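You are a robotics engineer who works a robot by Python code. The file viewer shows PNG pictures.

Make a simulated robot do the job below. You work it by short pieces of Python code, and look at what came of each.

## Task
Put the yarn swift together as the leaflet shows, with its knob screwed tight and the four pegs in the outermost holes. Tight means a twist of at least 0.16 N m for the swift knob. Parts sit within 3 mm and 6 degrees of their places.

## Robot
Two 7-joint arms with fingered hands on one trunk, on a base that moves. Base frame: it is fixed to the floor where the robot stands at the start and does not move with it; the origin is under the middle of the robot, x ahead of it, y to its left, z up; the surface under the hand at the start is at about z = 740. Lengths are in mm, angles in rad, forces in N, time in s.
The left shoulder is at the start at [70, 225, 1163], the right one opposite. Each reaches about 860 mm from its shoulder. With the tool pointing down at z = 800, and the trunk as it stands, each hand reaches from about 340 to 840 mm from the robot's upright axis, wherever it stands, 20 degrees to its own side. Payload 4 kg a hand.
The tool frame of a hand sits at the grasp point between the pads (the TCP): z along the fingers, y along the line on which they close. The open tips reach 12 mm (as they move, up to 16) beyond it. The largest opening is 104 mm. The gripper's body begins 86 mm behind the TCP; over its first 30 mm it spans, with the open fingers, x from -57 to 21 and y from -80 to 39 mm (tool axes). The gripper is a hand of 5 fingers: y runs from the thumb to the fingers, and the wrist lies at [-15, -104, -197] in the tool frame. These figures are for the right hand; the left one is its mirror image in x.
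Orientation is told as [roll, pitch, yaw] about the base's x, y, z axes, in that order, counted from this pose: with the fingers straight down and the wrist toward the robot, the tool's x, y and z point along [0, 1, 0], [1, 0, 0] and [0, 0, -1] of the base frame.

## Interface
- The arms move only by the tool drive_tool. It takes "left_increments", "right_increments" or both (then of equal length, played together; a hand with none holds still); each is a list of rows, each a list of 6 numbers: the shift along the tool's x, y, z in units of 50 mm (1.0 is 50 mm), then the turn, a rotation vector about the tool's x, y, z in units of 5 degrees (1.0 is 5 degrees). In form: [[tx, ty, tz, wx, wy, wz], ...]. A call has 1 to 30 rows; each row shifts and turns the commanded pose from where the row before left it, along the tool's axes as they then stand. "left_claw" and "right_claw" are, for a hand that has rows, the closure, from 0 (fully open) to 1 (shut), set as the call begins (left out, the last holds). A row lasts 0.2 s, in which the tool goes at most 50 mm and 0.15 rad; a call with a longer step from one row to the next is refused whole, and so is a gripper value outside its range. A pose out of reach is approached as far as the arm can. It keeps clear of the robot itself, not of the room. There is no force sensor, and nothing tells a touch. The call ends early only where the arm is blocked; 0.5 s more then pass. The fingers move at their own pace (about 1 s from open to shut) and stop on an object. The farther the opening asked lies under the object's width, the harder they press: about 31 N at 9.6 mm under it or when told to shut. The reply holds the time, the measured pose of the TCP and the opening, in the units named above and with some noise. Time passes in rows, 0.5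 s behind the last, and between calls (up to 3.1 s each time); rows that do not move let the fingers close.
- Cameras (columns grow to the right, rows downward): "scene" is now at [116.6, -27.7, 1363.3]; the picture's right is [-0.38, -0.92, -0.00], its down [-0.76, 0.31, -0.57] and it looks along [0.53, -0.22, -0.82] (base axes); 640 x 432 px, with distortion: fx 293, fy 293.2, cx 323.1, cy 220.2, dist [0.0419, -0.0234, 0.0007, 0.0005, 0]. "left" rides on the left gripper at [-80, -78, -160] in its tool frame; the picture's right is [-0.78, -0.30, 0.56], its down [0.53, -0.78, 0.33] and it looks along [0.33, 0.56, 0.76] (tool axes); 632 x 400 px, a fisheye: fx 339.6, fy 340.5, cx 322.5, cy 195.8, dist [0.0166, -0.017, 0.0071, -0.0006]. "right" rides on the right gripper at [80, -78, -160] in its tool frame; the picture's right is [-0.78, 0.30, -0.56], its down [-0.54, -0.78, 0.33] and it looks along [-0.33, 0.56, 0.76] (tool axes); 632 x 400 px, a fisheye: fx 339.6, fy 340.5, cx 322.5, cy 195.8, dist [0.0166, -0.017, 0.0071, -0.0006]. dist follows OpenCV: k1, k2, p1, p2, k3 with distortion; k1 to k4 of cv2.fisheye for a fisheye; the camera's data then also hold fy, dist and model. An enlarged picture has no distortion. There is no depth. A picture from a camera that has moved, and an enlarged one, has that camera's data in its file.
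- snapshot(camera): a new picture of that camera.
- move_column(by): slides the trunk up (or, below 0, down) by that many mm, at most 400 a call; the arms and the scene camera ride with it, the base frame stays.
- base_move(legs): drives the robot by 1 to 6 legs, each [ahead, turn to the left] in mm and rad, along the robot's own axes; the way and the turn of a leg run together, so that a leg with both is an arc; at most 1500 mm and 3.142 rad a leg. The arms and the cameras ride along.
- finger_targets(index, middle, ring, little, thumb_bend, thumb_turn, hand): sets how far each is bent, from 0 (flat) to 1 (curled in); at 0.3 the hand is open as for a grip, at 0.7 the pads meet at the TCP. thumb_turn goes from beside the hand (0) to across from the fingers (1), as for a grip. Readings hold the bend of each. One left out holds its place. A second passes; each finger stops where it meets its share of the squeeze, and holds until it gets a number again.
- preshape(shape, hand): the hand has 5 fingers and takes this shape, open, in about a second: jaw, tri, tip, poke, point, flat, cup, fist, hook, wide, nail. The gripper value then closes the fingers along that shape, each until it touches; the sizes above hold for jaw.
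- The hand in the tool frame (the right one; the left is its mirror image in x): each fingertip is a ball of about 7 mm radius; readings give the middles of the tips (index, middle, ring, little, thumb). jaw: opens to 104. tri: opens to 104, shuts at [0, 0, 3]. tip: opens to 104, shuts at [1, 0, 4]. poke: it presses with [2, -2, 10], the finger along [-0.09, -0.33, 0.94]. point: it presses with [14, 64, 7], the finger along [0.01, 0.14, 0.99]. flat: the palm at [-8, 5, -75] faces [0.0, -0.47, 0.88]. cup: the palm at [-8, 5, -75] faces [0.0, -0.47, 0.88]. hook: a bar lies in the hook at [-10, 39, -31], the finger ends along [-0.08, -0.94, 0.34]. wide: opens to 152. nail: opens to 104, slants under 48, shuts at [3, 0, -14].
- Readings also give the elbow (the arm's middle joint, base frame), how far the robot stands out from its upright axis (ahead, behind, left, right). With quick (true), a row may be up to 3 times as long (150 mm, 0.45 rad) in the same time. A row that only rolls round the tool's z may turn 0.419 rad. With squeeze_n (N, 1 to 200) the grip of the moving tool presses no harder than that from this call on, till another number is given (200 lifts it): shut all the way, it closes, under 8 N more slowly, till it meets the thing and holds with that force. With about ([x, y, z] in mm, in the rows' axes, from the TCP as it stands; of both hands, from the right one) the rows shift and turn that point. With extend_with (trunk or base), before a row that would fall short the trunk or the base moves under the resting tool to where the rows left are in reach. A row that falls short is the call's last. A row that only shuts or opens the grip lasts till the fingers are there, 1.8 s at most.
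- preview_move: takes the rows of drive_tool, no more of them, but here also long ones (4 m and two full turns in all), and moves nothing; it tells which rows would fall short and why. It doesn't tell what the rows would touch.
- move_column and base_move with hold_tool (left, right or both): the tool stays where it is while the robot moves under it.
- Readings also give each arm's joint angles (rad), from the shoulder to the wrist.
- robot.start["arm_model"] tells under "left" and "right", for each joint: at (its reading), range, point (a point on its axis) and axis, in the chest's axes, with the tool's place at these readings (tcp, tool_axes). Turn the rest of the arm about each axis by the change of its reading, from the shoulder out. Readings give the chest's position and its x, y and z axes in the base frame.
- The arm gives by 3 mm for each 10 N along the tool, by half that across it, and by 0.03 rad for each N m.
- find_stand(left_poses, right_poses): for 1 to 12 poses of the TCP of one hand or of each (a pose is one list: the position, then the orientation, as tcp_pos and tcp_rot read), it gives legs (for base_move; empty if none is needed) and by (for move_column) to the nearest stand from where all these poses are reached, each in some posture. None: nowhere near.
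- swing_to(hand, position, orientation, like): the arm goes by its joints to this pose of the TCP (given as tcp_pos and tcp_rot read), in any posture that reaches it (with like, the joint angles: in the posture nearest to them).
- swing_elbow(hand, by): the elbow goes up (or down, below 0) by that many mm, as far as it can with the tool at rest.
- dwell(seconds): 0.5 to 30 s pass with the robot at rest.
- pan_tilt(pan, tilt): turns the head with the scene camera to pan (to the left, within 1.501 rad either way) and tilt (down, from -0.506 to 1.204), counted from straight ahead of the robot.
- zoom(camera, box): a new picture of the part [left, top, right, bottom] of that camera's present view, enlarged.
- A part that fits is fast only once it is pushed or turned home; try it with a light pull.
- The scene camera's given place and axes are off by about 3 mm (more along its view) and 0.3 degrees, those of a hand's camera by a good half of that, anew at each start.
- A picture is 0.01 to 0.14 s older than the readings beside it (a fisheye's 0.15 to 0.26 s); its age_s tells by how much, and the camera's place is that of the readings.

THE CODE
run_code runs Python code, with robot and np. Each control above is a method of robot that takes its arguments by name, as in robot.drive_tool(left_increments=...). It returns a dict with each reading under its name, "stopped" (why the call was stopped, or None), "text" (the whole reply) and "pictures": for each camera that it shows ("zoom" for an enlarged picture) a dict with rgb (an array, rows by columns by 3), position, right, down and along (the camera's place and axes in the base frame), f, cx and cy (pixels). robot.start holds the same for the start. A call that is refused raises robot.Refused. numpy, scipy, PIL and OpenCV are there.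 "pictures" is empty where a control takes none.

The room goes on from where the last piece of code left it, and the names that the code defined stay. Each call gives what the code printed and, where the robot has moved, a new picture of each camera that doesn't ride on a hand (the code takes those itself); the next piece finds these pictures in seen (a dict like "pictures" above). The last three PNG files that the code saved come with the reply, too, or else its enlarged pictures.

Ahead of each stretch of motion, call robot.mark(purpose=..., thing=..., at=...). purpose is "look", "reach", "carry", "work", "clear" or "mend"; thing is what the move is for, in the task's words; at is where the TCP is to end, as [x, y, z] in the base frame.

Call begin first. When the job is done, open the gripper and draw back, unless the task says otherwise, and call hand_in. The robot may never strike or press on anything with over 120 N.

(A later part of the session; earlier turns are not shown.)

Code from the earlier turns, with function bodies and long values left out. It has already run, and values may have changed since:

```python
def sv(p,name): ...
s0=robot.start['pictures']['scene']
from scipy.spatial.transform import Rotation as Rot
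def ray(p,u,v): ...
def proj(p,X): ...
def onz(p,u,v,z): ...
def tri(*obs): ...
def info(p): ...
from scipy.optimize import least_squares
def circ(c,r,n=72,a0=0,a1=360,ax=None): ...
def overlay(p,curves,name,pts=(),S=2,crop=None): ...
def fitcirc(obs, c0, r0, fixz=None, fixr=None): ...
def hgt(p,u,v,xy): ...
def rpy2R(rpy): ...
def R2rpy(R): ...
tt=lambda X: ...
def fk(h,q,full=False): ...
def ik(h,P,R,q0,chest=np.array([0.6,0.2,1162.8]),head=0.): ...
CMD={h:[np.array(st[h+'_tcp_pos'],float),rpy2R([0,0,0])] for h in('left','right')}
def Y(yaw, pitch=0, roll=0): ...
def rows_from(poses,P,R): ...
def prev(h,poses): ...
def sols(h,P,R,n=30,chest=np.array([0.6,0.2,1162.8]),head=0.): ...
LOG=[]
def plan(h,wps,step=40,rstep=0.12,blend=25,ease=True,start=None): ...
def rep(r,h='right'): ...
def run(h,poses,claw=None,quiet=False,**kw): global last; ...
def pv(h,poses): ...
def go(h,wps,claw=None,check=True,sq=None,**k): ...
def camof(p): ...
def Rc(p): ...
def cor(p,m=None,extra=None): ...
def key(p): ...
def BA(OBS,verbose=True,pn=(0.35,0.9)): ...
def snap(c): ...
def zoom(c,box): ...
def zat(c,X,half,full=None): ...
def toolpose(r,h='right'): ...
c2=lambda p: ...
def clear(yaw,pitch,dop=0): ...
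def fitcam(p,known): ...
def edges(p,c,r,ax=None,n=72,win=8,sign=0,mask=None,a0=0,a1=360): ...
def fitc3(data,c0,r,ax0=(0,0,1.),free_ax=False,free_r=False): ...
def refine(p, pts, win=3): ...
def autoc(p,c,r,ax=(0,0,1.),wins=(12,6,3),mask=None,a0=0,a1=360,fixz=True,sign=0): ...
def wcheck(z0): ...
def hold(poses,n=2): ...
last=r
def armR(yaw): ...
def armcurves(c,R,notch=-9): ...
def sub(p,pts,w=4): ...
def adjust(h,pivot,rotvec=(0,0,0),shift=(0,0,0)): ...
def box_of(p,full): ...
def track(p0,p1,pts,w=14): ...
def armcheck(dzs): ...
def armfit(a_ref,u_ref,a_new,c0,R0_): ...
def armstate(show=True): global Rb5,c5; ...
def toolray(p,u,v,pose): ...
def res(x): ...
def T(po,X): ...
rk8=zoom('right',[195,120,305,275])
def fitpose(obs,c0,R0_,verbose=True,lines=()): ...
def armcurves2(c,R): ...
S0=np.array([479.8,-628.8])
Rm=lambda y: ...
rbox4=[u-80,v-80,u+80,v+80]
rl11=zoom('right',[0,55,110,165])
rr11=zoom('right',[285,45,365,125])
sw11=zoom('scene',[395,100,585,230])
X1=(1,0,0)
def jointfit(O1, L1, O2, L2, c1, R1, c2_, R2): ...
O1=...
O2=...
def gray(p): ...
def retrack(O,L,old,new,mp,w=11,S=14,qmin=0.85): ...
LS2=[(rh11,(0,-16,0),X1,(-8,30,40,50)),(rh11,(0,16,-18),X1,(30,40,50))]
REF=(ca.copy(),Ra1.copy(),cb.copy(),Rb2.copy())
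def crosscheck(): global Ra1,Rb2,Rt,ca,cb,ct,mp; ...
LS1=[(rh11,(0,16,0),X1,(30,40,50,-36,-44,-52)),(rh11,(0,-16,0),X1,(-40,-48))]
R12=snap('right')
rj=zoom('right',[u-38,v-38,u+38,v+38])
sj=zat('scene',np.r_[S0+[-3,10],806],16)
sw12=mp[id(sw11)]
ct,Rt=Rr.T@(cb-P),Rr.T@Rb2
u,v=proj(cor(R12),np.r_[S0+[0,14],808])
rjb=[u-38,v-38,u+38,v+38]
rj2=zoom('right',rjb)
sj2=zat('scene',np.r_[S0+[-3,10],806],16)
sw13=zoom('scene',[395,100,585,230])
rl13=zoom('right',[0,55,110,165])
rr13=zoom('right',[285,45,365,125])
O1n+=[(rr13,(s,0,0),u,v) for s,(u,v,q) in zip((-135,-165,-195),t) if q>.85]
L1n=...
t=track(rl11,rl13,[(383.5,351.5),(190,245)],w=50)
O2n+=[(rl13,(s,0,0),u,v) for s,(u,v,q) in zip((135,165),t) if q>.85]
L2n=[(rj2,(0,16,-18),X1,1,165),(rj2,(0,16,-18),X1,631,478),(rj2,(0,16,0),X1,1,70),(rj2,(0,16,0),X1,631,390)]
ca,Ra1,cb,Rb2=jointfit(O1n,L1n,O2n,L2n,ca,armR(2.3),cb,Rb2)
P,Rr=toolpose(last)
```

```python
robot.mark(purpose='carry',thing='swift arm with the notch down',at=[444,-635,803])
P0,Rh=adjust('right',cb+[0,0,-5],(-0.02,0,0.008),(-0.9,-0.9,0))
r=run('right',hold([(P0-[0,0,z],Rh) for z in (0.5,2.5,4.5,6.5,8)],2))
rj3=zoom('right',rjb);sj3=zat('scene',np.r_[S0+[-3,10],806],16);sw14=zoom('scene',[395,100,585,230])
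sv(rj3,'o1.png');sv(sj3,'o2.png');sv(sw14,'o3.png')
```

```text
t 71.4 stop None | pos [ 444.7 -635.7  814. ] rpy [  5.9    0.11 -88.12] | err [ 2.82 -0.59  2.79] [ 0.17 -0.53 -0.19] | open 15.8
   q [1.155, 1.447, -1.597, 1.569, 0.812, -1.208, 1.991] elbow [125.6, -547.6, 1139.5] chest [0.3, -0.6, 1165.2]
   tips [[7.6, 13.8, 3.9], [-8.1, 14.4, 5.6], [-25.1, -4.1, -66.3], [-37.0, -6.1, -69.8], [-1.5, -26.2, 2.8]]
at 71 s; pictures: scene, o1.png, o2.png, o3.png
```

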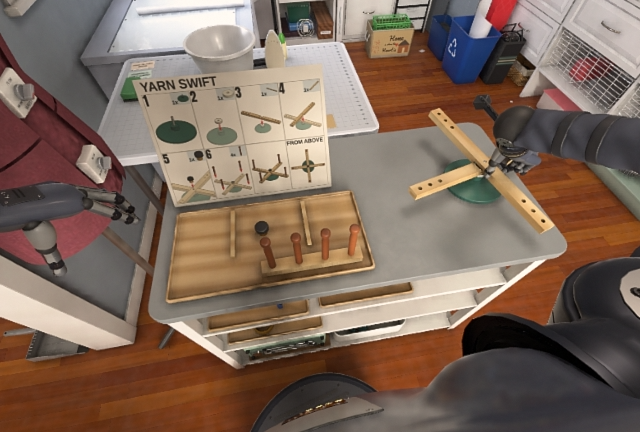

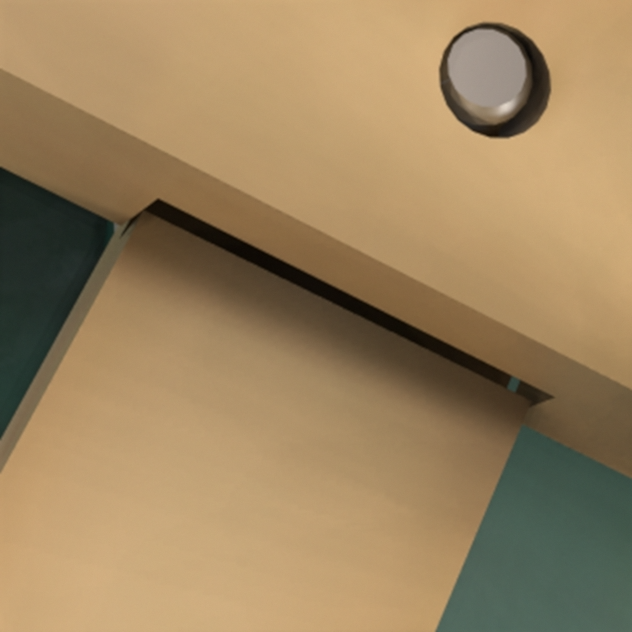

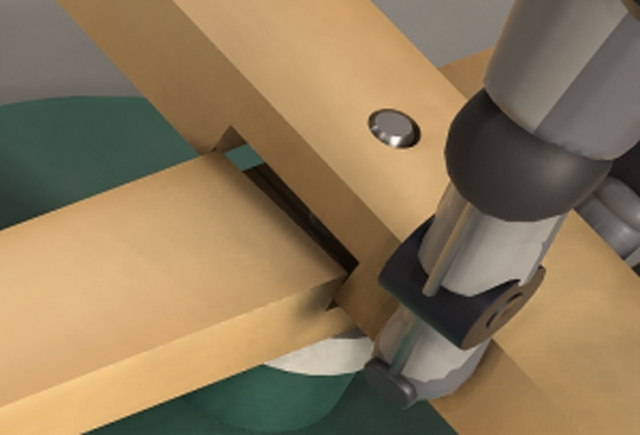

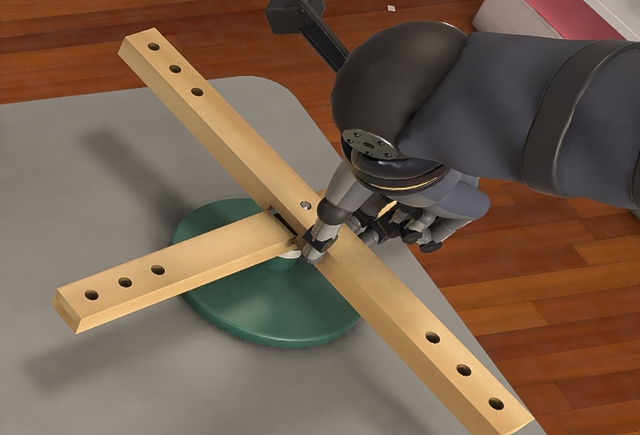

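```python
P0,Rh=CMD['right'][0].copy(),CMD['right'][1]
r=run('right',[(P0+[0,0,2],Rh),(P0+[0.3,0,4],Rh)])
P0=CMD['right'][0].copy()
r=run('right',[(P0,Rh)]*3,claw=0.52)
rj4=zoom('right',rbox4);sj4=zat('scene',np.r_[S0+[-3,10],806],22);sw15=zoom('scene',[395,100,585,230])
sv(rj4,'o1.png');sv(sj4,'o2.png');sv(sw15,'o3.png')
```

```text
t 72.0 stop None | pos [ 444.3 -635.7  816.3] rpy [  5.73   0.11 -88.12] | err [ 2.12 -0.59  1.09] [ 0.17 -0.36 -0.19] | open 15.8
   q [1.159, 1.45, -1.592, 1.573, 0.815, -1.215, 1.984] elbow [125.6, -547.6, 1139.5] chest [0.3, -0.8, 1165.1]
   tips [[7.6, 13.8, 3.9], [-9.2, 15.1, 4.0], [-25.1, -4.1, -66.3], [-37.0, -6.1, -69.8], [-1.5, -26.2, 2.8]]
t 73.9 stop None | pos [ 443.8 -635.3  815.2] rpy [  5.56   0.11 -88.01] | err [ 1.62 -0.19 -0.01] [ 0.16 -0.19 -0.07] | open 50.2
   q [1.159, 1.45, -1.593, 1.573, 0.815, -1.215, 1.981] elbow [123.9, -549.5, 1141.4] chest [-0.1, -0.8, 1165.1]
   tips [[9.3, 31.7, 3.8], [-9.2, 31.9, 4.0], [-24.8, -6.8, -55.8], [-36.6, -9.4, -61.9], [0.1, -32.9, 3.4]]
at 74 s; pictures: scene, o1.png, o2.png, o3.png
```

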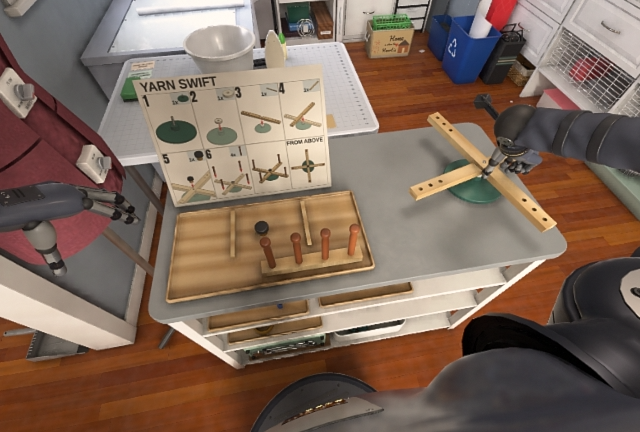

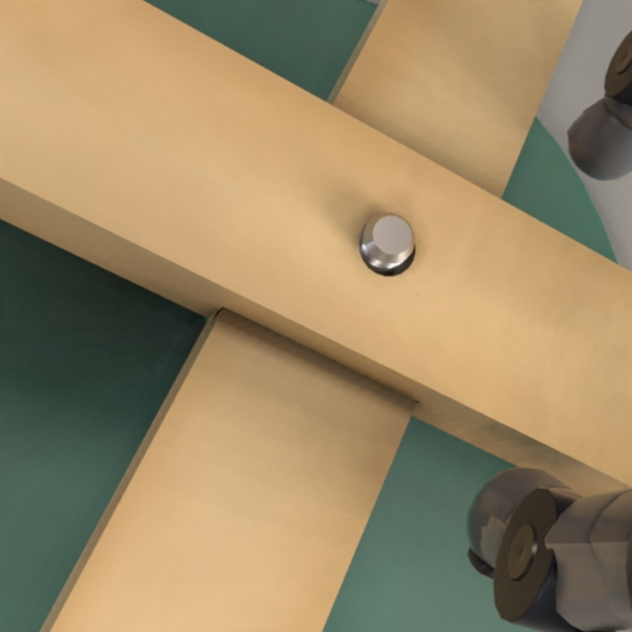

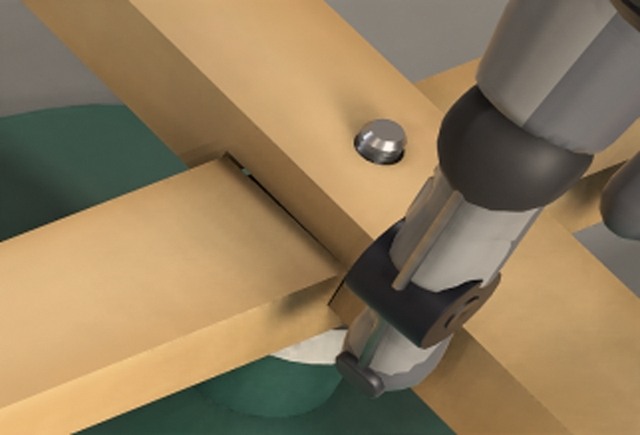

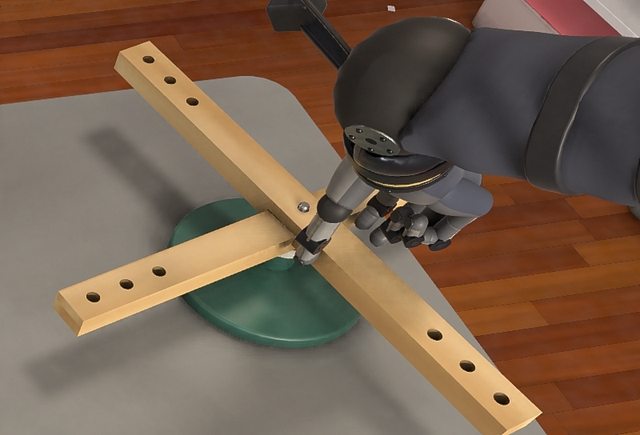

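```python
R13=snap('right');u,v=proj(cor(R13),np.r_[S0+[0,6],814]);rj5=zoom('right',[u-40,v-40,u+40,v+40]);sv(rj5,'o1.png')
u,v=proj(cor(R13),np.r_[S0,818]);rj6=zoom('right',[u-14,v-14,u+14,v+14]);sv(rj6,'o2.png')
O1n=[(rj4,(16.3,-16,0),220,310),(rj4,(16.3,16,0),417,403),(sj4,(16.3,-16,0),223,153)]+[(sw15,(s,0,0),u,v) for s,u,v in[(195,93,297),(165,126.5,284.5),(135,159.5,272)]]
L1n=[(rj4,(0,16,0),X1,323,631),(rj4,(0,-16,0),X1,51,631),(rj4,(0,16,0),X1,503,196),(rj4,(0,16,0),X1,582,1),(rj4,(0,-16,0),X1,334,101),(rj4,(0,-16,0),X1,386,1),(sj4,(0,-16,0),X1,1,241)]
O2n=[(rj4,(0,0,0),387.5,247),(rj4,(16.3,16,-9),221,307),(rj4,(-16.3,16,-9),419,401),(sj4,(0,0,0),380,147.5),(sj4,(16.3,16,-9),226,150)]+[(sw15,(s,0,0),u,v) for s,u,v in[(195,148.5,59.5),(165,170,80),(135,192.5,101.5),(-135,434.5,335),(-165,467.5,366),(-195,501.5,399)]]
L2n=[(rj4,(0,16,-18),X1,1,219),(rj4,(0,16,-18),X1,205,316),(rj4,(0,16,0),X1,1,179),(rj4,(0,-16,0),X1,146,1),(rj4,(0,-16,0),X1,330,101),(rj4,(0,-16,0),X1,503,197),(rj4,(0,-16,0),X1,631,269)]
ca,Ra1,cb,Rb2=jointfit(O1n,L1n,O2n,L2n,ca,armR(2.3),cb-[0,0,5],Rb2)
print('spindle top - arm1',onz(cor(rj4),394,236,ca[2]+13.4)-ca, 'arm2-arm1',cb-ca)
P,Rr=toolpose(last);print(Rr.T@(cb-P))
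```

```text
resid [0.16 0.07 0.39 0.22 0.26 0.66 0.13 0.1  0.12 0.02 0.18 0.01 0.   0.06 0.16 0.06 0.16 0.22 0.29 0.05 0.17 0.25 0.09 0.17 0.02 0.01 0.02 0.1  0.16
 0.15 0.01] scene off [-0.56 -0.32 -0.72  0.08 -1.04  0.32]
arm1 [ 480.1  -628.49  809.19] 2.8279897977296473 [-0.  0.  1.] | arm2 [ 479.79 -628.37  818.7 ] -86.77606025193172 [-0.04  0.04  1.  ]
hole bottom - spindle [ 0.04 -0.23  0.52] yaw error 0.39594995033863256
spindle top - arm1 [ 0.16 -0.14 13.4 ] arm2-arm1 [-0.31  0.12  9.51]
[36.38 -5.68  0.03]
at 74 s; pictures: o1.png, o2.png
```

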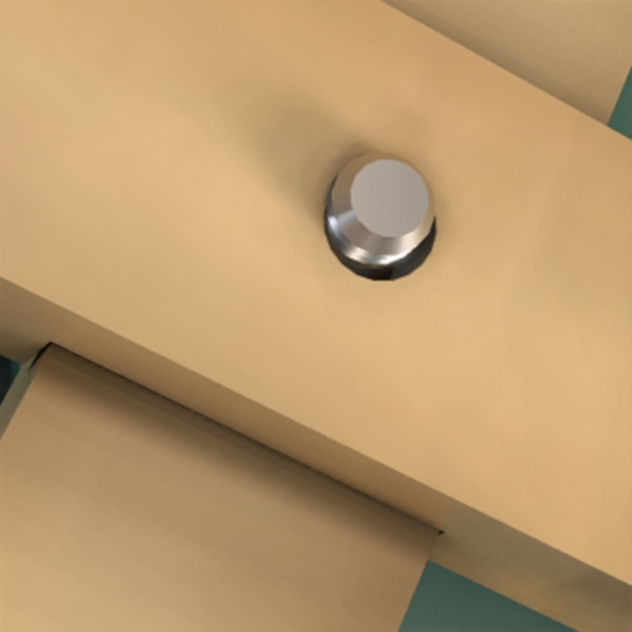

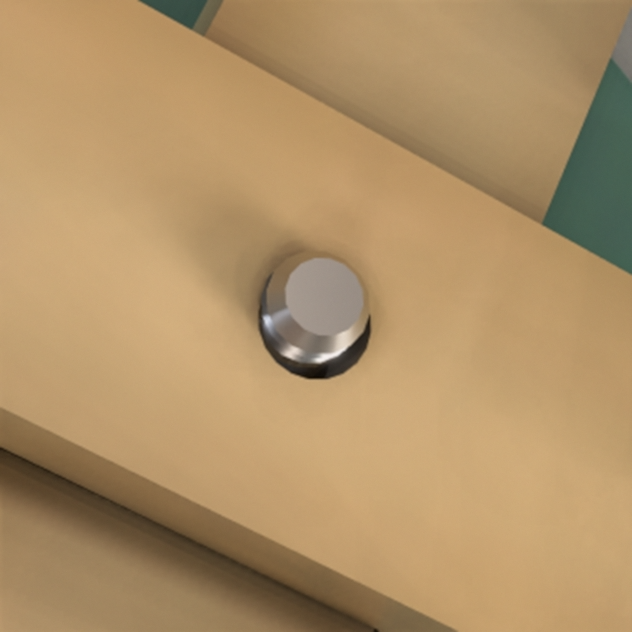

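```python
robot.mark(purpose='work',thing='swift arm with the notch down',at=[480,-629,820])
P0,Rh=CMD['right'][0].copy(),CMD['right'][1];Rp=Y(3,-0.5)
C=np.r_[S0,0]+[-0.5,0.5,0]
poses=plan('right',[(P0+[0,0,27],Rh,14),(C+[0,0,844],Rp),(C+[0,0,833],Rp,6)],rstep=0.2,blend=12)
poses+=[(C+[0,0,831],Rp),(C+[0.4,-0.4,829.3],Rp),(C+[0.8,-0.8,828],Rp)]
print([round(float(np.linalg.norm(np.array(r_[3:]))*0.0873),3) for r_ in rows_from(poses,*CMD['right'])])
poses=plan('right',[(P0+[0,0,27],Rh,14),(C+[0,0,844],Rp),(C+[0,0,833],Rp,6)],rstep=0.145,blend=12)+poses[-3:]
print(pv('right',poses)[:40])
r=run('right',hold(poses,2))
R14=snap('right');rj7=zat('right',np.r_[S0,812],75,R14);sj7=zat('scene',np.r_[S0,812],28)
```

```text
[0.0, 0.0, 0.102, 0.195, 0.195, 0.195, 0.195, 0.195, 0.195, 0.195, 0.121, 0.0, 0.0, 0.0, 0.0, 0.0]
every row is in reach
right fingertips a
t 78.3 stop None | pos [ 481.5 -630.7  828.5] rpy [-0.11 -0.4   2.92] | err [ 1.4 -1.6  0.5] [-0.12  0.09 -0.08] | open 50.2
   q [1.079, 1.504, -1.501, 1.253, 2.047, -0.564, -0.579] elbow [107.2, -552.9, 1145.3] chest [-0.1, -0.8, 1165.1]
   tips [[9.3, 31.7, 3.8], [-9.2, 31.9, 4.0], [-24.8, -6.8, -55.8], [-36.6, -9.4, -61.9], [0.1, -32.9, 3.4]]
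at 79 s; pictures: scene, 312_zoom.png, 314_zoom.png
```

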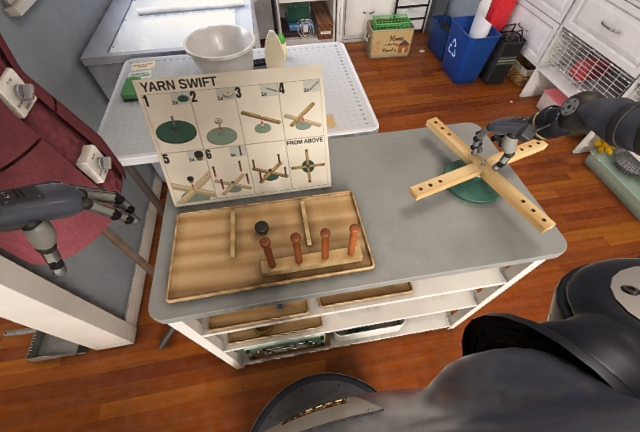

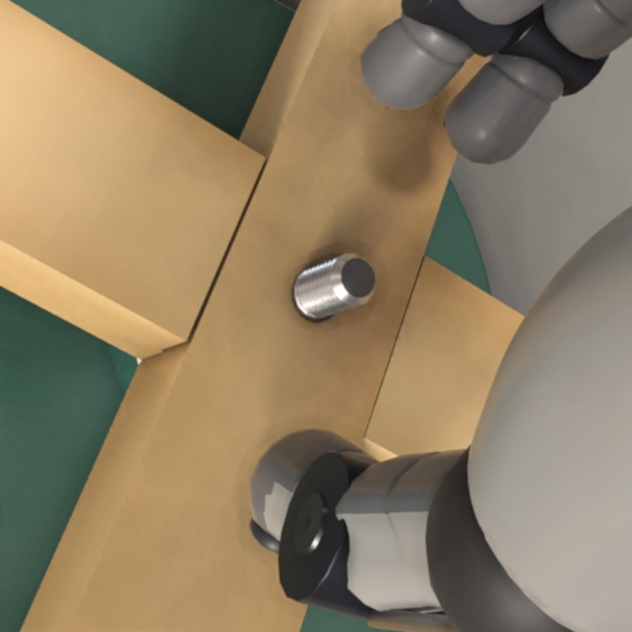

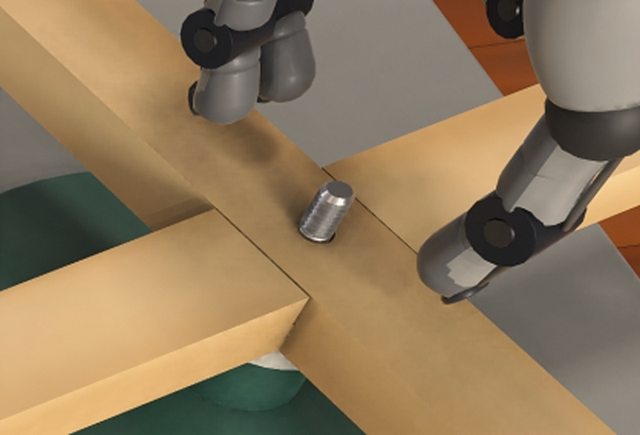

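```python
lk=zat('left',[538,-40,760],22);sk=zat('scene',[538,-40,760],16)
sv(rk8,'o1.png');sv(lk,'o2.png');sv(sk,'o3.png')
print('spindle top',tri((cor(rj7),357,277),(cor(sj7),339,189)),onz(cor(rj7),357,277,822.3))
```

```text
spindle top (array([ 479.88, -628.45,  821.91]), array([0.34, 0.34])) [ 480.06 -628.24  822.3 ]
at 79 s; pictures: o1.png, o2.png, o3.png
```

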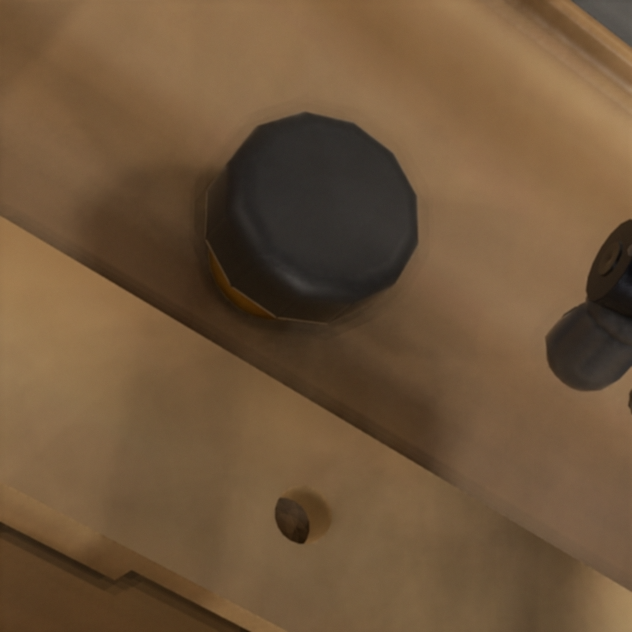

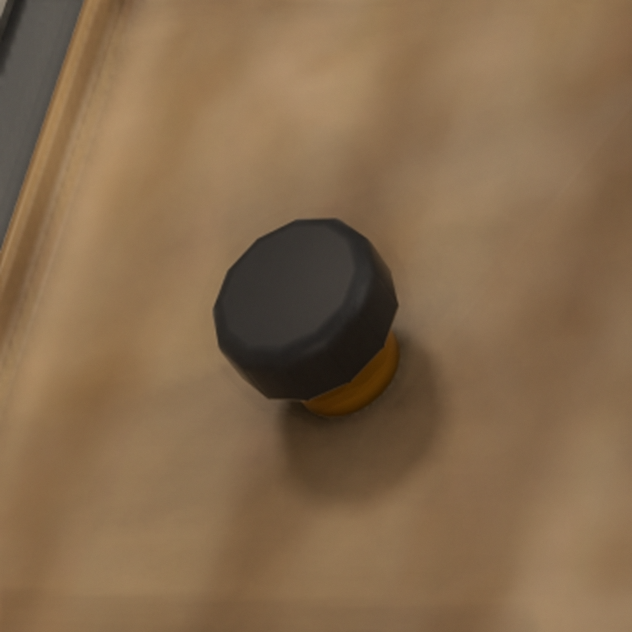

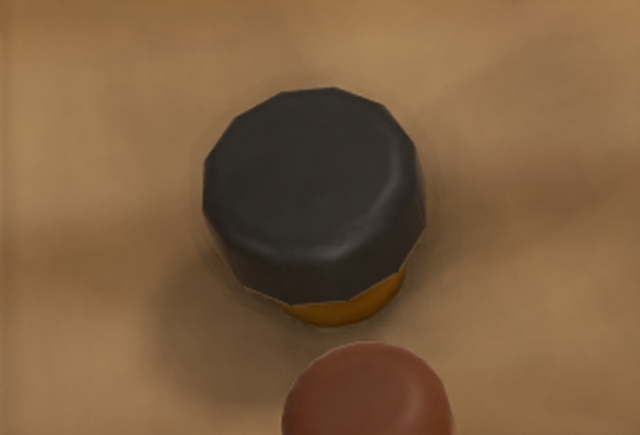

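```python
KT=[(rk8,[(256,127),(305,112),(354,123),(395,156),(417,196),(418,242)]),(lk,[(214,313),(229,268),(258,238),(297,220),(338,218)]),(sk,[(204,160),(233,119),(280,92),(333,87),(382,104),(415,145)])]
KB=[(rk8,[(208,193),(206,238),(230,286),(276,318),(328,322)]),(lk,[(398,303),(384,347),(350,383),(305,401),(267,398)]),(sk,[(243,287),(289,306),(348,301),(401,271),(426,222)])]
KC=[(lk,[(399,355),(385,388),(360,409),(335,415),(312,410)]),(sk,[(295,317),(330,326),(365,320),(395,298)])]
def res(x):
    c,r_,zt,zb,ph,rc,zc=x[:2],x[2],x[3],x[4],x[5],x[6],x[7];o=[]
    for (grp,z) in((KT,zt),(KB,zb)):
        for p,U in grp:
            off={'right':[0,0],'left':x[8:10],'scene':x[10:12]}[p['cam']]
            for u,v in U:
                d=onz(cor(p),u,v,z)[:2]-c-off;a=np.arctan2(d[1],d[0])-ph;a=(a+np.pi/12)%(np.pi/6)-np.pi/12;o+=[np.linalg.norm(d)-r_,a*r_]
    for p,U in KC:
        off={'left':x[8:10],'scene':x[10:12]}[p['cam']]
        for u,v in U: o.append(np.linalg.norm(onz(cor(p),u,v,zc)[:2]-c-off)-rc)
    return np.r_[o,x[8:]*0.3,(zc-746.3)*0.3]
best=min((least_squares(res,[538,-40,17.3,771,760,ph,11,746.5,0,0,0,0],loss='soft_l1',f_scale=.3) for ph in np.radians([0,10,20])),key=lambda s:s.cost)
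print(best.x,np.degrees(best.x[5]),np.abs(best.fun).max());KN=best.x
```

```text
[536.58 -38.5   16.79 773.19 761.91   4.17  10.62 745.94  -1.09   1.25   0.26  -0.7 ] 239.1797173088072 1.2125801290226674
at 79 s; pictures: none, as the robot has not moved
```

```python
Rk=Y(14);Pk=np.array([KN[0],KN[1],771.0])-Rk@[0,0.8,0]
robot.mark(purpose='reach',thing='swift knob',at=Pk.round().tolist())
P0,Rh=CMD['right'][0].copy(),CMD['right'][1]
poses=plan('right',[(P0+[0,5,24],Rh,20),(Pk+[-5,-90,70],Rk),(Pk+[0,0,45],Rk,30),(Pk+[0,0,22],Rk,18)],step=48,blend=20)
print(len(poses),pv('right',poses)[:40]);r=run('right',hold(poses,2))
R15=snap('right');rk9=zat('right',[KN[0],KN[1],772],70,R15)
def knobcurves(c,R=np.eye(3),ph=None):
    # c: centre of the collar's underside
    ph=KN[5] if ph is None else ph;a=ph+np.arange(13)*np.pi/6;ring=lambda z:np.stack([16.8*np.cos(a),16.8*np.sin(a),0*a+z],1)@R.T+c
    return [ring(27.2),ring(16),circ(c,10.65,ax=R[:,2])]
overlay(cor(rk9),knobcurves(np.array([KN[0],KN[1],746])),'o1.png',S=1)
```

```text
17 every row is in reach
right fingertips a
t 82.4 stop None | pos [536.1 -38.6 792.3] rpy [-0.11  0.   14.15] | err [ 0.3   0.09 -0.7 ] [-0.11 -0.03  0.15] | open 50.2
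   q [1.136, 0.508, -1.583, 1.78, 0.539, -1.161, 1.23] elbow [340.4, -371.4, 1041.5] chest [-0.1, -0.5, 1164.9]
   tips [[9.3, 31.7, 3.8], [-9.2, 31.9, 4.0], [-24.8, -6.8, -55.8], [-36.6, -9.4, -61.9], [0.1, -32.9, 3.4]]
at 82 s; pictures: scene, o1.png
```

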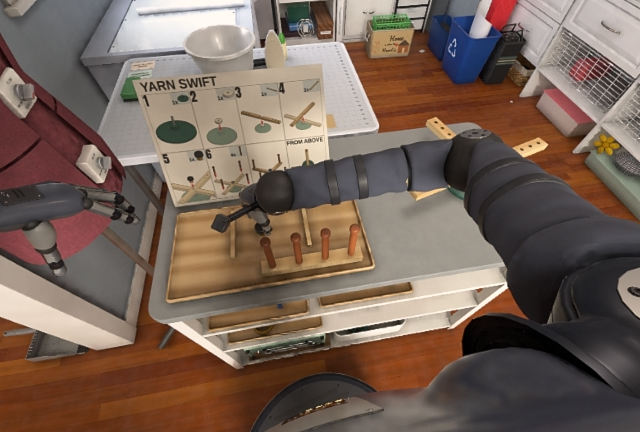

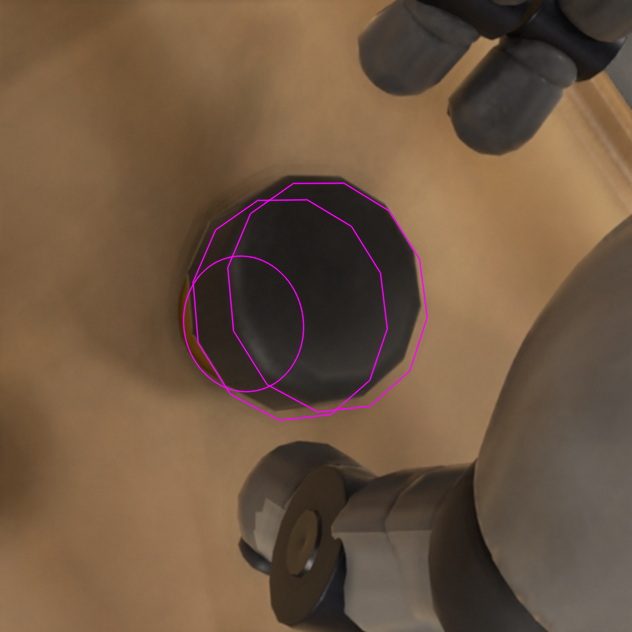

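```python
k0=np.array([KN[0],KN[1],773.2]);uv=proj(cor(rk9),k0);k1=onz(cor(rk9),uv[0]-5.5,uv[1]-8,773.2);print(k1-k0)
Pk=np.array([k1[0],k1[1],771.3])-Rk@[0,0.5,0]-[0.3,0.1,0]
r=run('right',[(Pk+[0,0,z],Rk) for z in (14,5,0)])
r=run('right',[(Pk,Rk)]*3,claw=1,squeeze_n=16)
u,v=proj(cor(R15),toolpose(LOG[-3])[0]+[0,0,-6]);rboxk=[u-60,v-60,u+60,v+60]
rk10=zoom('right',rboxk);Pk10=toolpose(last)
robot.mark(purpose='carry',thing='swift knob',at=[480,-629,845])
r=run('right',hold([(Pk+[0,0,z],Rk) for z in (6,18,36,50)],2))
rk11=zoom('right',rboxk);lk11=zat('left',Pk+[0,0,42],28);sk11=zat('scene',Pk+[0,0,42],20)
sv(rk11,'o1.png');sv(lk11,'o2.png');sv(sk11,'o3.png')
```

```text
[0.32 1.38 0.  ]
t 83.5 stop None | pos [536.4 -37.8 771.5] rpy [-0.11  0.   14.15] | err [ 0.29 -0.46  0.2 ] [-0.11 -0.03  0.15] | open 50.2
   q [1.1, 0.497, -1.593, 1.742, 0.501, -1.127, 1.234] elbow [339.3, -365.4, 1029.2] chest [-0.1, -0.6, 1164.9]
   tips [[9.3, 31.7, 3.8], [-9.2, 31.9, 4.0], [-24.8, -6.8, -55.8], [-36.6, -9.4, -61.9], [0.1, -32.9, 3.4]]
t 85.5 stop None | pos [536.3 -37.7 771.3] rpy [-0.11  0.   14.15] | err [ 0.19 -0.36  0.  ] [-0.11 -0.03  0.15] | open 25.6
   q [1.098, 0.497, -1.593, 1.742, 0.501, -1.127, 1.234] elbow [339.3, -365.4, 1029.2] chest [-0.1, -0.6, 1164.9]
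   tips [[9.8, 17.9, 3.8], [-8.6, 18.2, 4.3], [-25.1, -7.0, -62.8], [-36.8, -7.4, -68.0], [0.4, -21.9, 3.2]]
t 86.8 stop None | pos [537.8 -37.9 821.8] rpy [-0.11  0.   14.15] | err [ 1.69 -0.56  0.5 ] [-0.11 -0.03  0.15] | open 25.6
   q [1.178, 0.518, -1.555, 1.822, 0.593, -1.21, 1.213] elbow [343.6, -371.8, 1051.7] chest [-0.4, -0.0, 1166.5]
   tips [[9.8, 17.9, 3.8], [-8.6, 18.2, 4.3], [-25.0, -4.2, -65.9], [-37.3, -5.7, -70.0], [0.4, -21.9, 3.2]]
at 87 s; pictures: scene, o1.png, o2.png, o3.png
```

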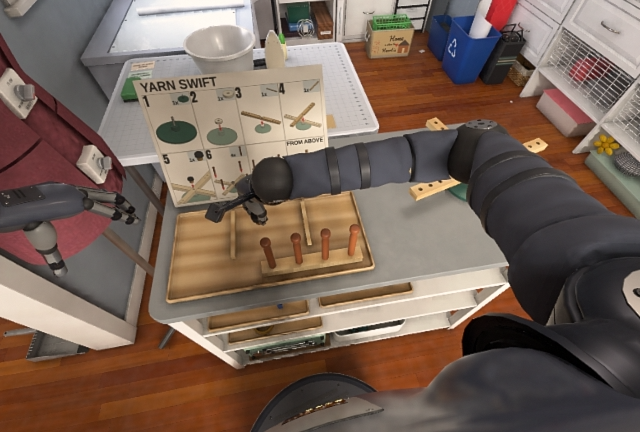

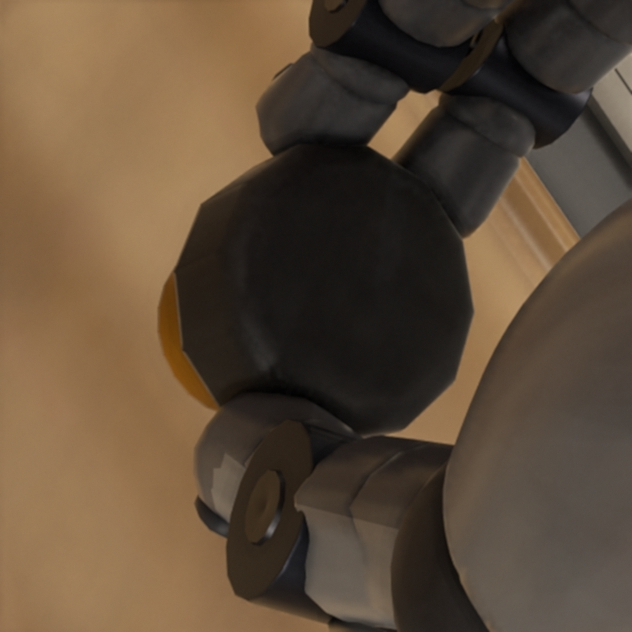

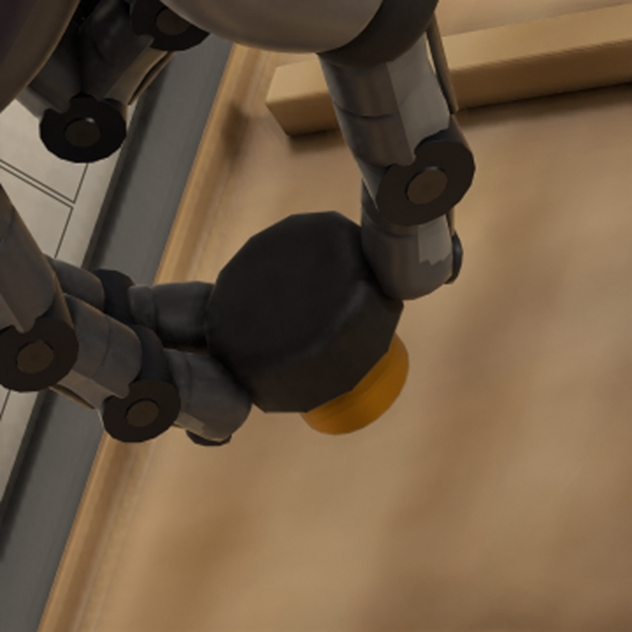

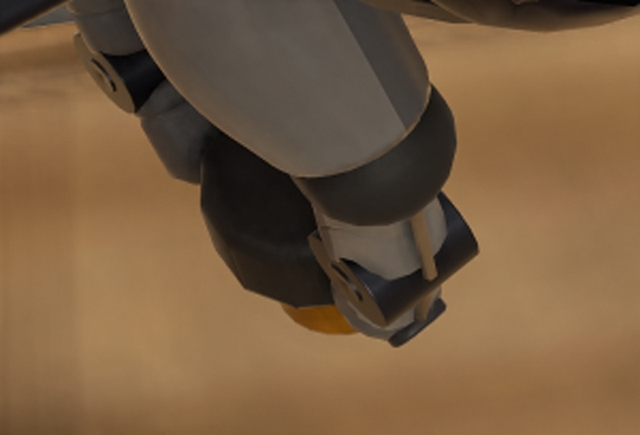

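```python
def fitknob(T_,B_,C_,c0,ph0,R0_=np.eye(3),prior=None):
    def prep(G): return [(p['cam'],)+ray(cor(p),u,v) for p,U in G for u,v in U]
    T_,B_,C_=prep(T_),prep(B_),prep(C_)
    def res(x):
        R=Rot.from_rotvec([x[3],x[4],0]).as_matrix()@R0_;o=[];off={'right':np.zeros(3),'left':x[6:9],'scene':x[9:12]}
        for G,z,rr in((T_,27.2,16.8),(B_,16,16.8),(C_,0,10.65)):
            for cam,a,d in G:
                al=R.T@(a+off[cam]-x[:3]);dl=R.T@d;q=(al+dl*(z-al[2])/dl[2])[:2];o.append((np.linalg.norm(q)-rr)/0.2)
                if z>0: an=(np.arctan2(q[1],q[0])-x[5]+np.pi/12)%(np.pi/6)-np.pi/12;o.append(an*rr/0.4)
        return np.r_[o,x[6:]/1.0]
    s=min((least_squares(res,np.r_[c0,0,0,ph0+d,np.zeros(6)],loss='soft_l1') for d in(0,.17,-.17)),key=lambda s:s.cost)
    R=Rot.from_rotvec([s.x[3],s.x[4],0]).as_matrix()@R0_;print('cost',round(s.cost,1),'offs',s.x[6:]);return s.x[:3],R,s.x[5],s.x[6:]
P,Rr=toolpose(last)
ck,Rkn,ph,offs=fitknob([(rk11,[(473,312),(454,379),(404,429),(463,239),(366,146),(299,145)]),(lk11,[(220,270),(252,238),(293,215),(337,212)])],
 [(rk11,[(202,204),(175,272),(182,350)]),(lk11,[(403,304),(389,349),(353,389),(306,412),(265,411)]),(sk11,[(214,246),(243,285),(290,305)])],
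 [(rk11,[(165,290),(157,325),(167,365),(192,397)]),(lk11,[(408,355),(403,385),(378,415),(345,433),(315,429)]),(sk11,[(292,320),(315,331),(345,334)])],P+[0,0,-25],KN[5])
print(ck,'tool',Rr.T@(ck-P),Rr.T@Rkn[:,2],'head centre in tool',Rr.T@(ck+21.5*Rkn[:,2]-P))
overlay(cor(rk11),knobcurves(ck,Rkn,ph),'o1.png',S=1);overlay(cor(lk11),knobcurves(ck-offs[:3],Rkn,ph),'o2.png',S=1)
KTOOL=(Rr.T@(ck-P),Rr.T@Rkn[:,2])
```

```text
cost 18.3 offs [-0.04 -0.8   0.34 -1.37  0.41 -0.87]
[535.19 -38.78 795.66] tool [-0.17 -2.74 26.14] [ 0.01  0.01 -1.  ] head centre in tool [-0.05 -2.57  4.64]
at 87 s; pictures: o1.png, o2.png
```

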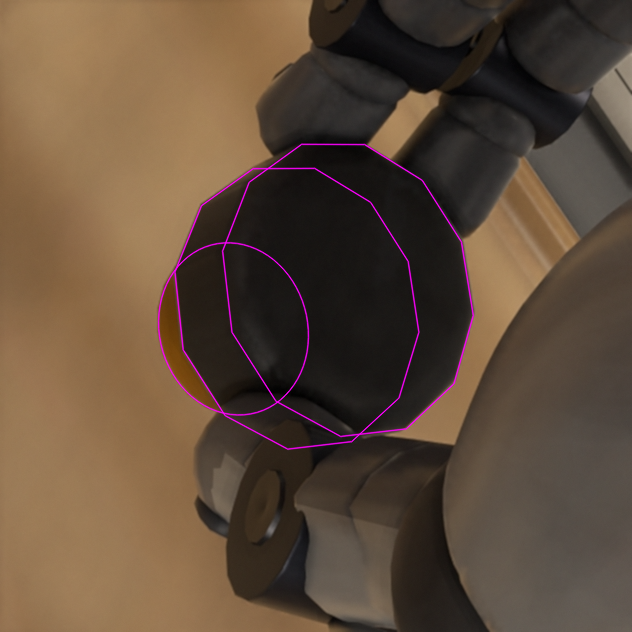

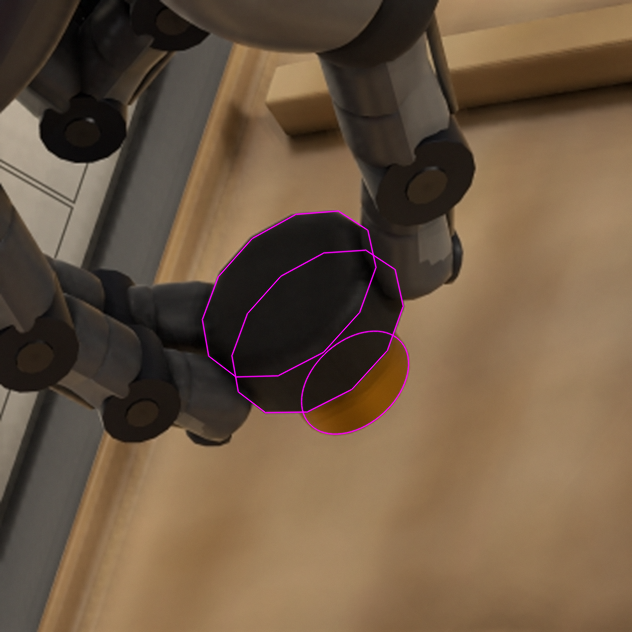

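```python
kt=KTOOL[0].copy();SPT=np.array([480.0,-628.4,822.2])
def kpose(yaw,zb,xy=None):
    R=Y(yaw);return (np.r_[SPT[:2] if xy is None else xy,zb]-R@kt,R)
Y0=35
poses=plan('right',[(kpose(Y0,860)[0]+[25,300,0],Y(22)),(kpose(Y0,850)[0]+[0,20,0],Y(Y0),40),(kpose(Y0,838)[0],Y(Y0),14),(kpose(Y0,827)[0],Y(Y0),9)],step=48,blend=22)
print(prev('right',[poses[8],poses[-1]]+[kpose(y,815) for y in (35,42,49,35,10,-15,-40,-65,-90,-110,-120,-128,-135,-142)])[:330])
print(len(poses),pv('right',poses)[:40])
r=run('right',hold(poses,2))
R16=snap('right');u,v=proj(cor(R16),SPT+[0,0,4]);rboxs=[u-75,v-75,u+75,v+75];rk12=zoom('right',rboxs);sk12=zat('scene',SPT+[0,0,6],24)
sv(rk12,'o1.png');sv(sk12,'o2.png')
```

```text
every row is in reach
right fingertips at the last pose, as now bent (base frame): [[470.0, -649.0, 838.0], [458.0, -635.0, 838.0], [467.0, -608.0, 908.0], [461.0, -598.0, 912.0], [496.0, -617.0, 839.0]]
18 every row is in reach
right fingertips a
t 90.9 stop None | pos [ 482.4 -626.4  854.5] rpy [-0.11  0.17 35.01] | err [0.25 0.29 1.36] [-0.19  0.08  0.01] | open 24.5
   q [1.18, 1.375, -1.487, 0.923, 2.349, -1.052, -1.349] elbow [147.5, -543.3, 1137.6] chest [0.2, 0.8, 1167.9]
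   tips [[8.4, 18.5, 4.1], [-8.4, 17.9, 4.4], [-25.0, -4.2, -65.9], [-37.3, -5.7, -70.0], [0.2, -21.4, 2.0]]
at 91 s; pictures: scene, o1.png, o2.png
```

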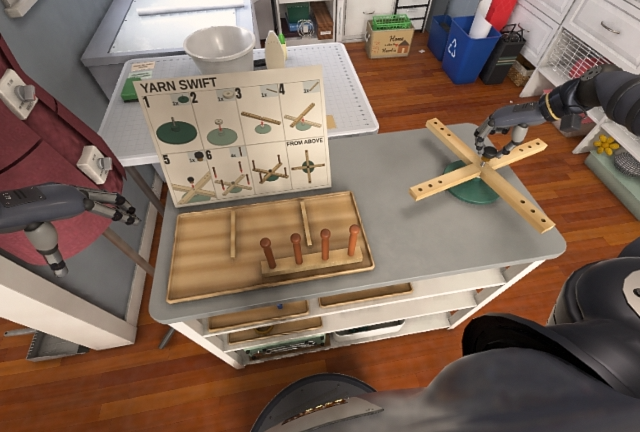

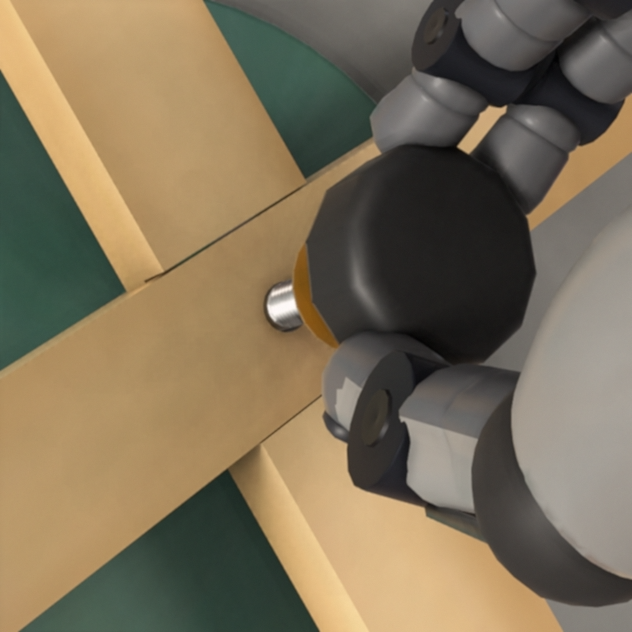

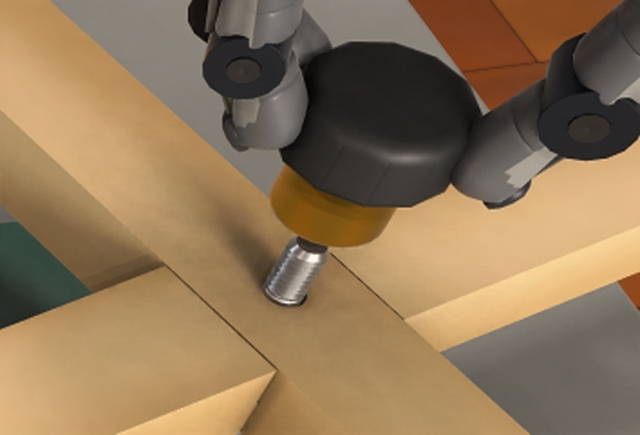

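```python
P,Rr=toolpose(last)
ck,Rkn,ph,offs=fitknob([(rk12,[(536,272),(521,326),(484,362),(528,213),(451,146),(396,145)]),(sk12,[(346,42),(391,42),(433,55),(463,80)])],
 [(rk12,[(327,190),(306,243),(311,304)]),(sk12,[(279,155),(296,183),(328,202),(373,208),(417,205),(447,187)])],
 [(rk12,[(299,255),(293,283),(301,317),(322,341)]),(sk12,[(272,205),(285,228),(310,241.5),(345,247),(375,240)])],P+Rr@kt,KN[5]+np.radians(21))
print(ck,Rr.T@(ck-P),Rkn[:,2])
cs=cor(sk12);cs['position']=cs['position']+offs[3:]
for z in (807.5,808.5,809.5,810.5):
    cr=np.array([onz(cor(rk12),u,v,z) for u,v in[(305,183),(261,443)]]);cc=np.array([onz(cs,u,v,z) for u,v in[(165,265),(406,319)]])
    print(z,'right',onz(cor(rk12),286,306,z),cr.mean(0),np.linalg.norm(cr[0]-cr[1]),'scene',onz(cs,285,291,z),cc.mean(0),np.linalg.norm(cc[0]-cc[1]))
overlay(cor(rk12),knobcurves(ck,Rkn,ph),'o1.png',S=1);overlay(cs,knobcurves(ck,Rkn,ph)+[circ([ck[0],ck[1],822],2.8),circ([ck[0],ck[1],808.7],4.3)],'o2.png')
```

```text
cost 66.2 offs [ 0.    0.   -0.    0.88 -1.16 -0.31]
[ 481.34 -629.36  830.76] [-1.77 -2.5  23.75] [-0.    0.04  1.  ]
807.5 right [ 481.18 -628.81  807.5 ] [ 480.75 -628.77  807.5 ] 45.746686814383146 scene [ 480.99 -631.25  807.5 ] [ 480.81 -631.06  807.5 ] 46.2439851005845
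808.5 right [ 480.66 -628.69  808.5 ] [ 480.24 -628.66  808.5 ] 45.52635663192265 scene [ 480.35 -630.18  808.5 ] [ 480.17 -629.99  808.5 ] 46.161178462128056
809.5 right [ 480.14 -628.58  809.5 ] [ 479.72 -628.54  809.5 ] 45.30602644946204 scene [ 479.7 -629.1  809.5] [ 479.52 -628.91  809.5 ] 46.07837182367137
810.5 right [ 479.63 -628.47  810.5 ] [ 479.21 -628.43  810.5 ] 45.085696267001424 scene [ 479.05 -628.02  810.5 ] [ 478.87 -627.83  810.5 ] 45.995565185215014
at 91 s; pictures: o1.png, o2.png
```

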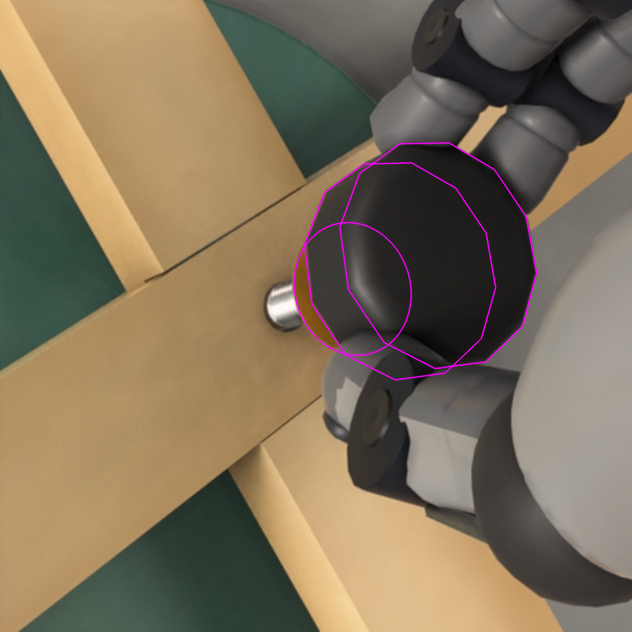

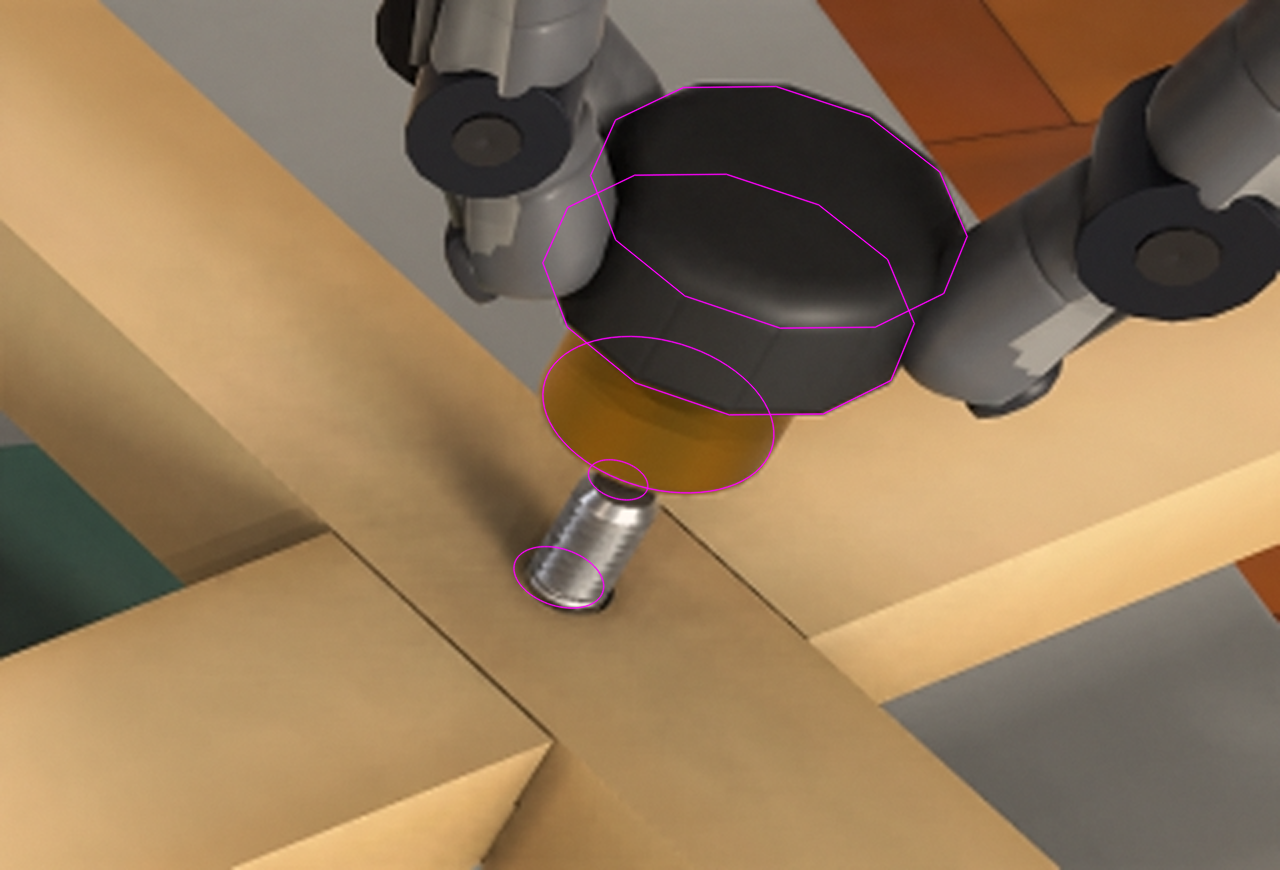

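```python
P0,Rh=CMD['right'][0].copy()+[-1.1,0.5,0],CMD['right'][1]
r=run('right',hold([(P0-[0,0,z],Rh) for z in (2.5,5,7,9)],2))
rk13=zoom('right',rboxs);u,v=proj(cor(s0),SPT+[0,0,4]);sboxs=[u-24,v-16.3,u+24,v+16.3];sk13=zoom('scene',sboxs)
```

```text
t 92.2 stop None | pos [ 481.3 -627.1  846. ] rpy [-0.11  0.17 35.01] | err [ 0.25 -0.91  1.86] [-0.19  0.08  0.01] | open 24.5
   q [1.155, 1.365, -1.487, 0.909, 2.368, -1.038, -1.37] elbow [149.9, -543.5, 1133.4] chest [0.1, 0.7, 1167.9]
   tips [[8.4, 18.5, 4.1], [-8.4, 17.9, 4.4], [-25.0, -4.2, -65.9], [-37.3, -5.7, -70.0], [0.2, -21.4, 2.0]]
at 92 s; pictures: scene, 344_zoom.png, 345_zoom.png
```

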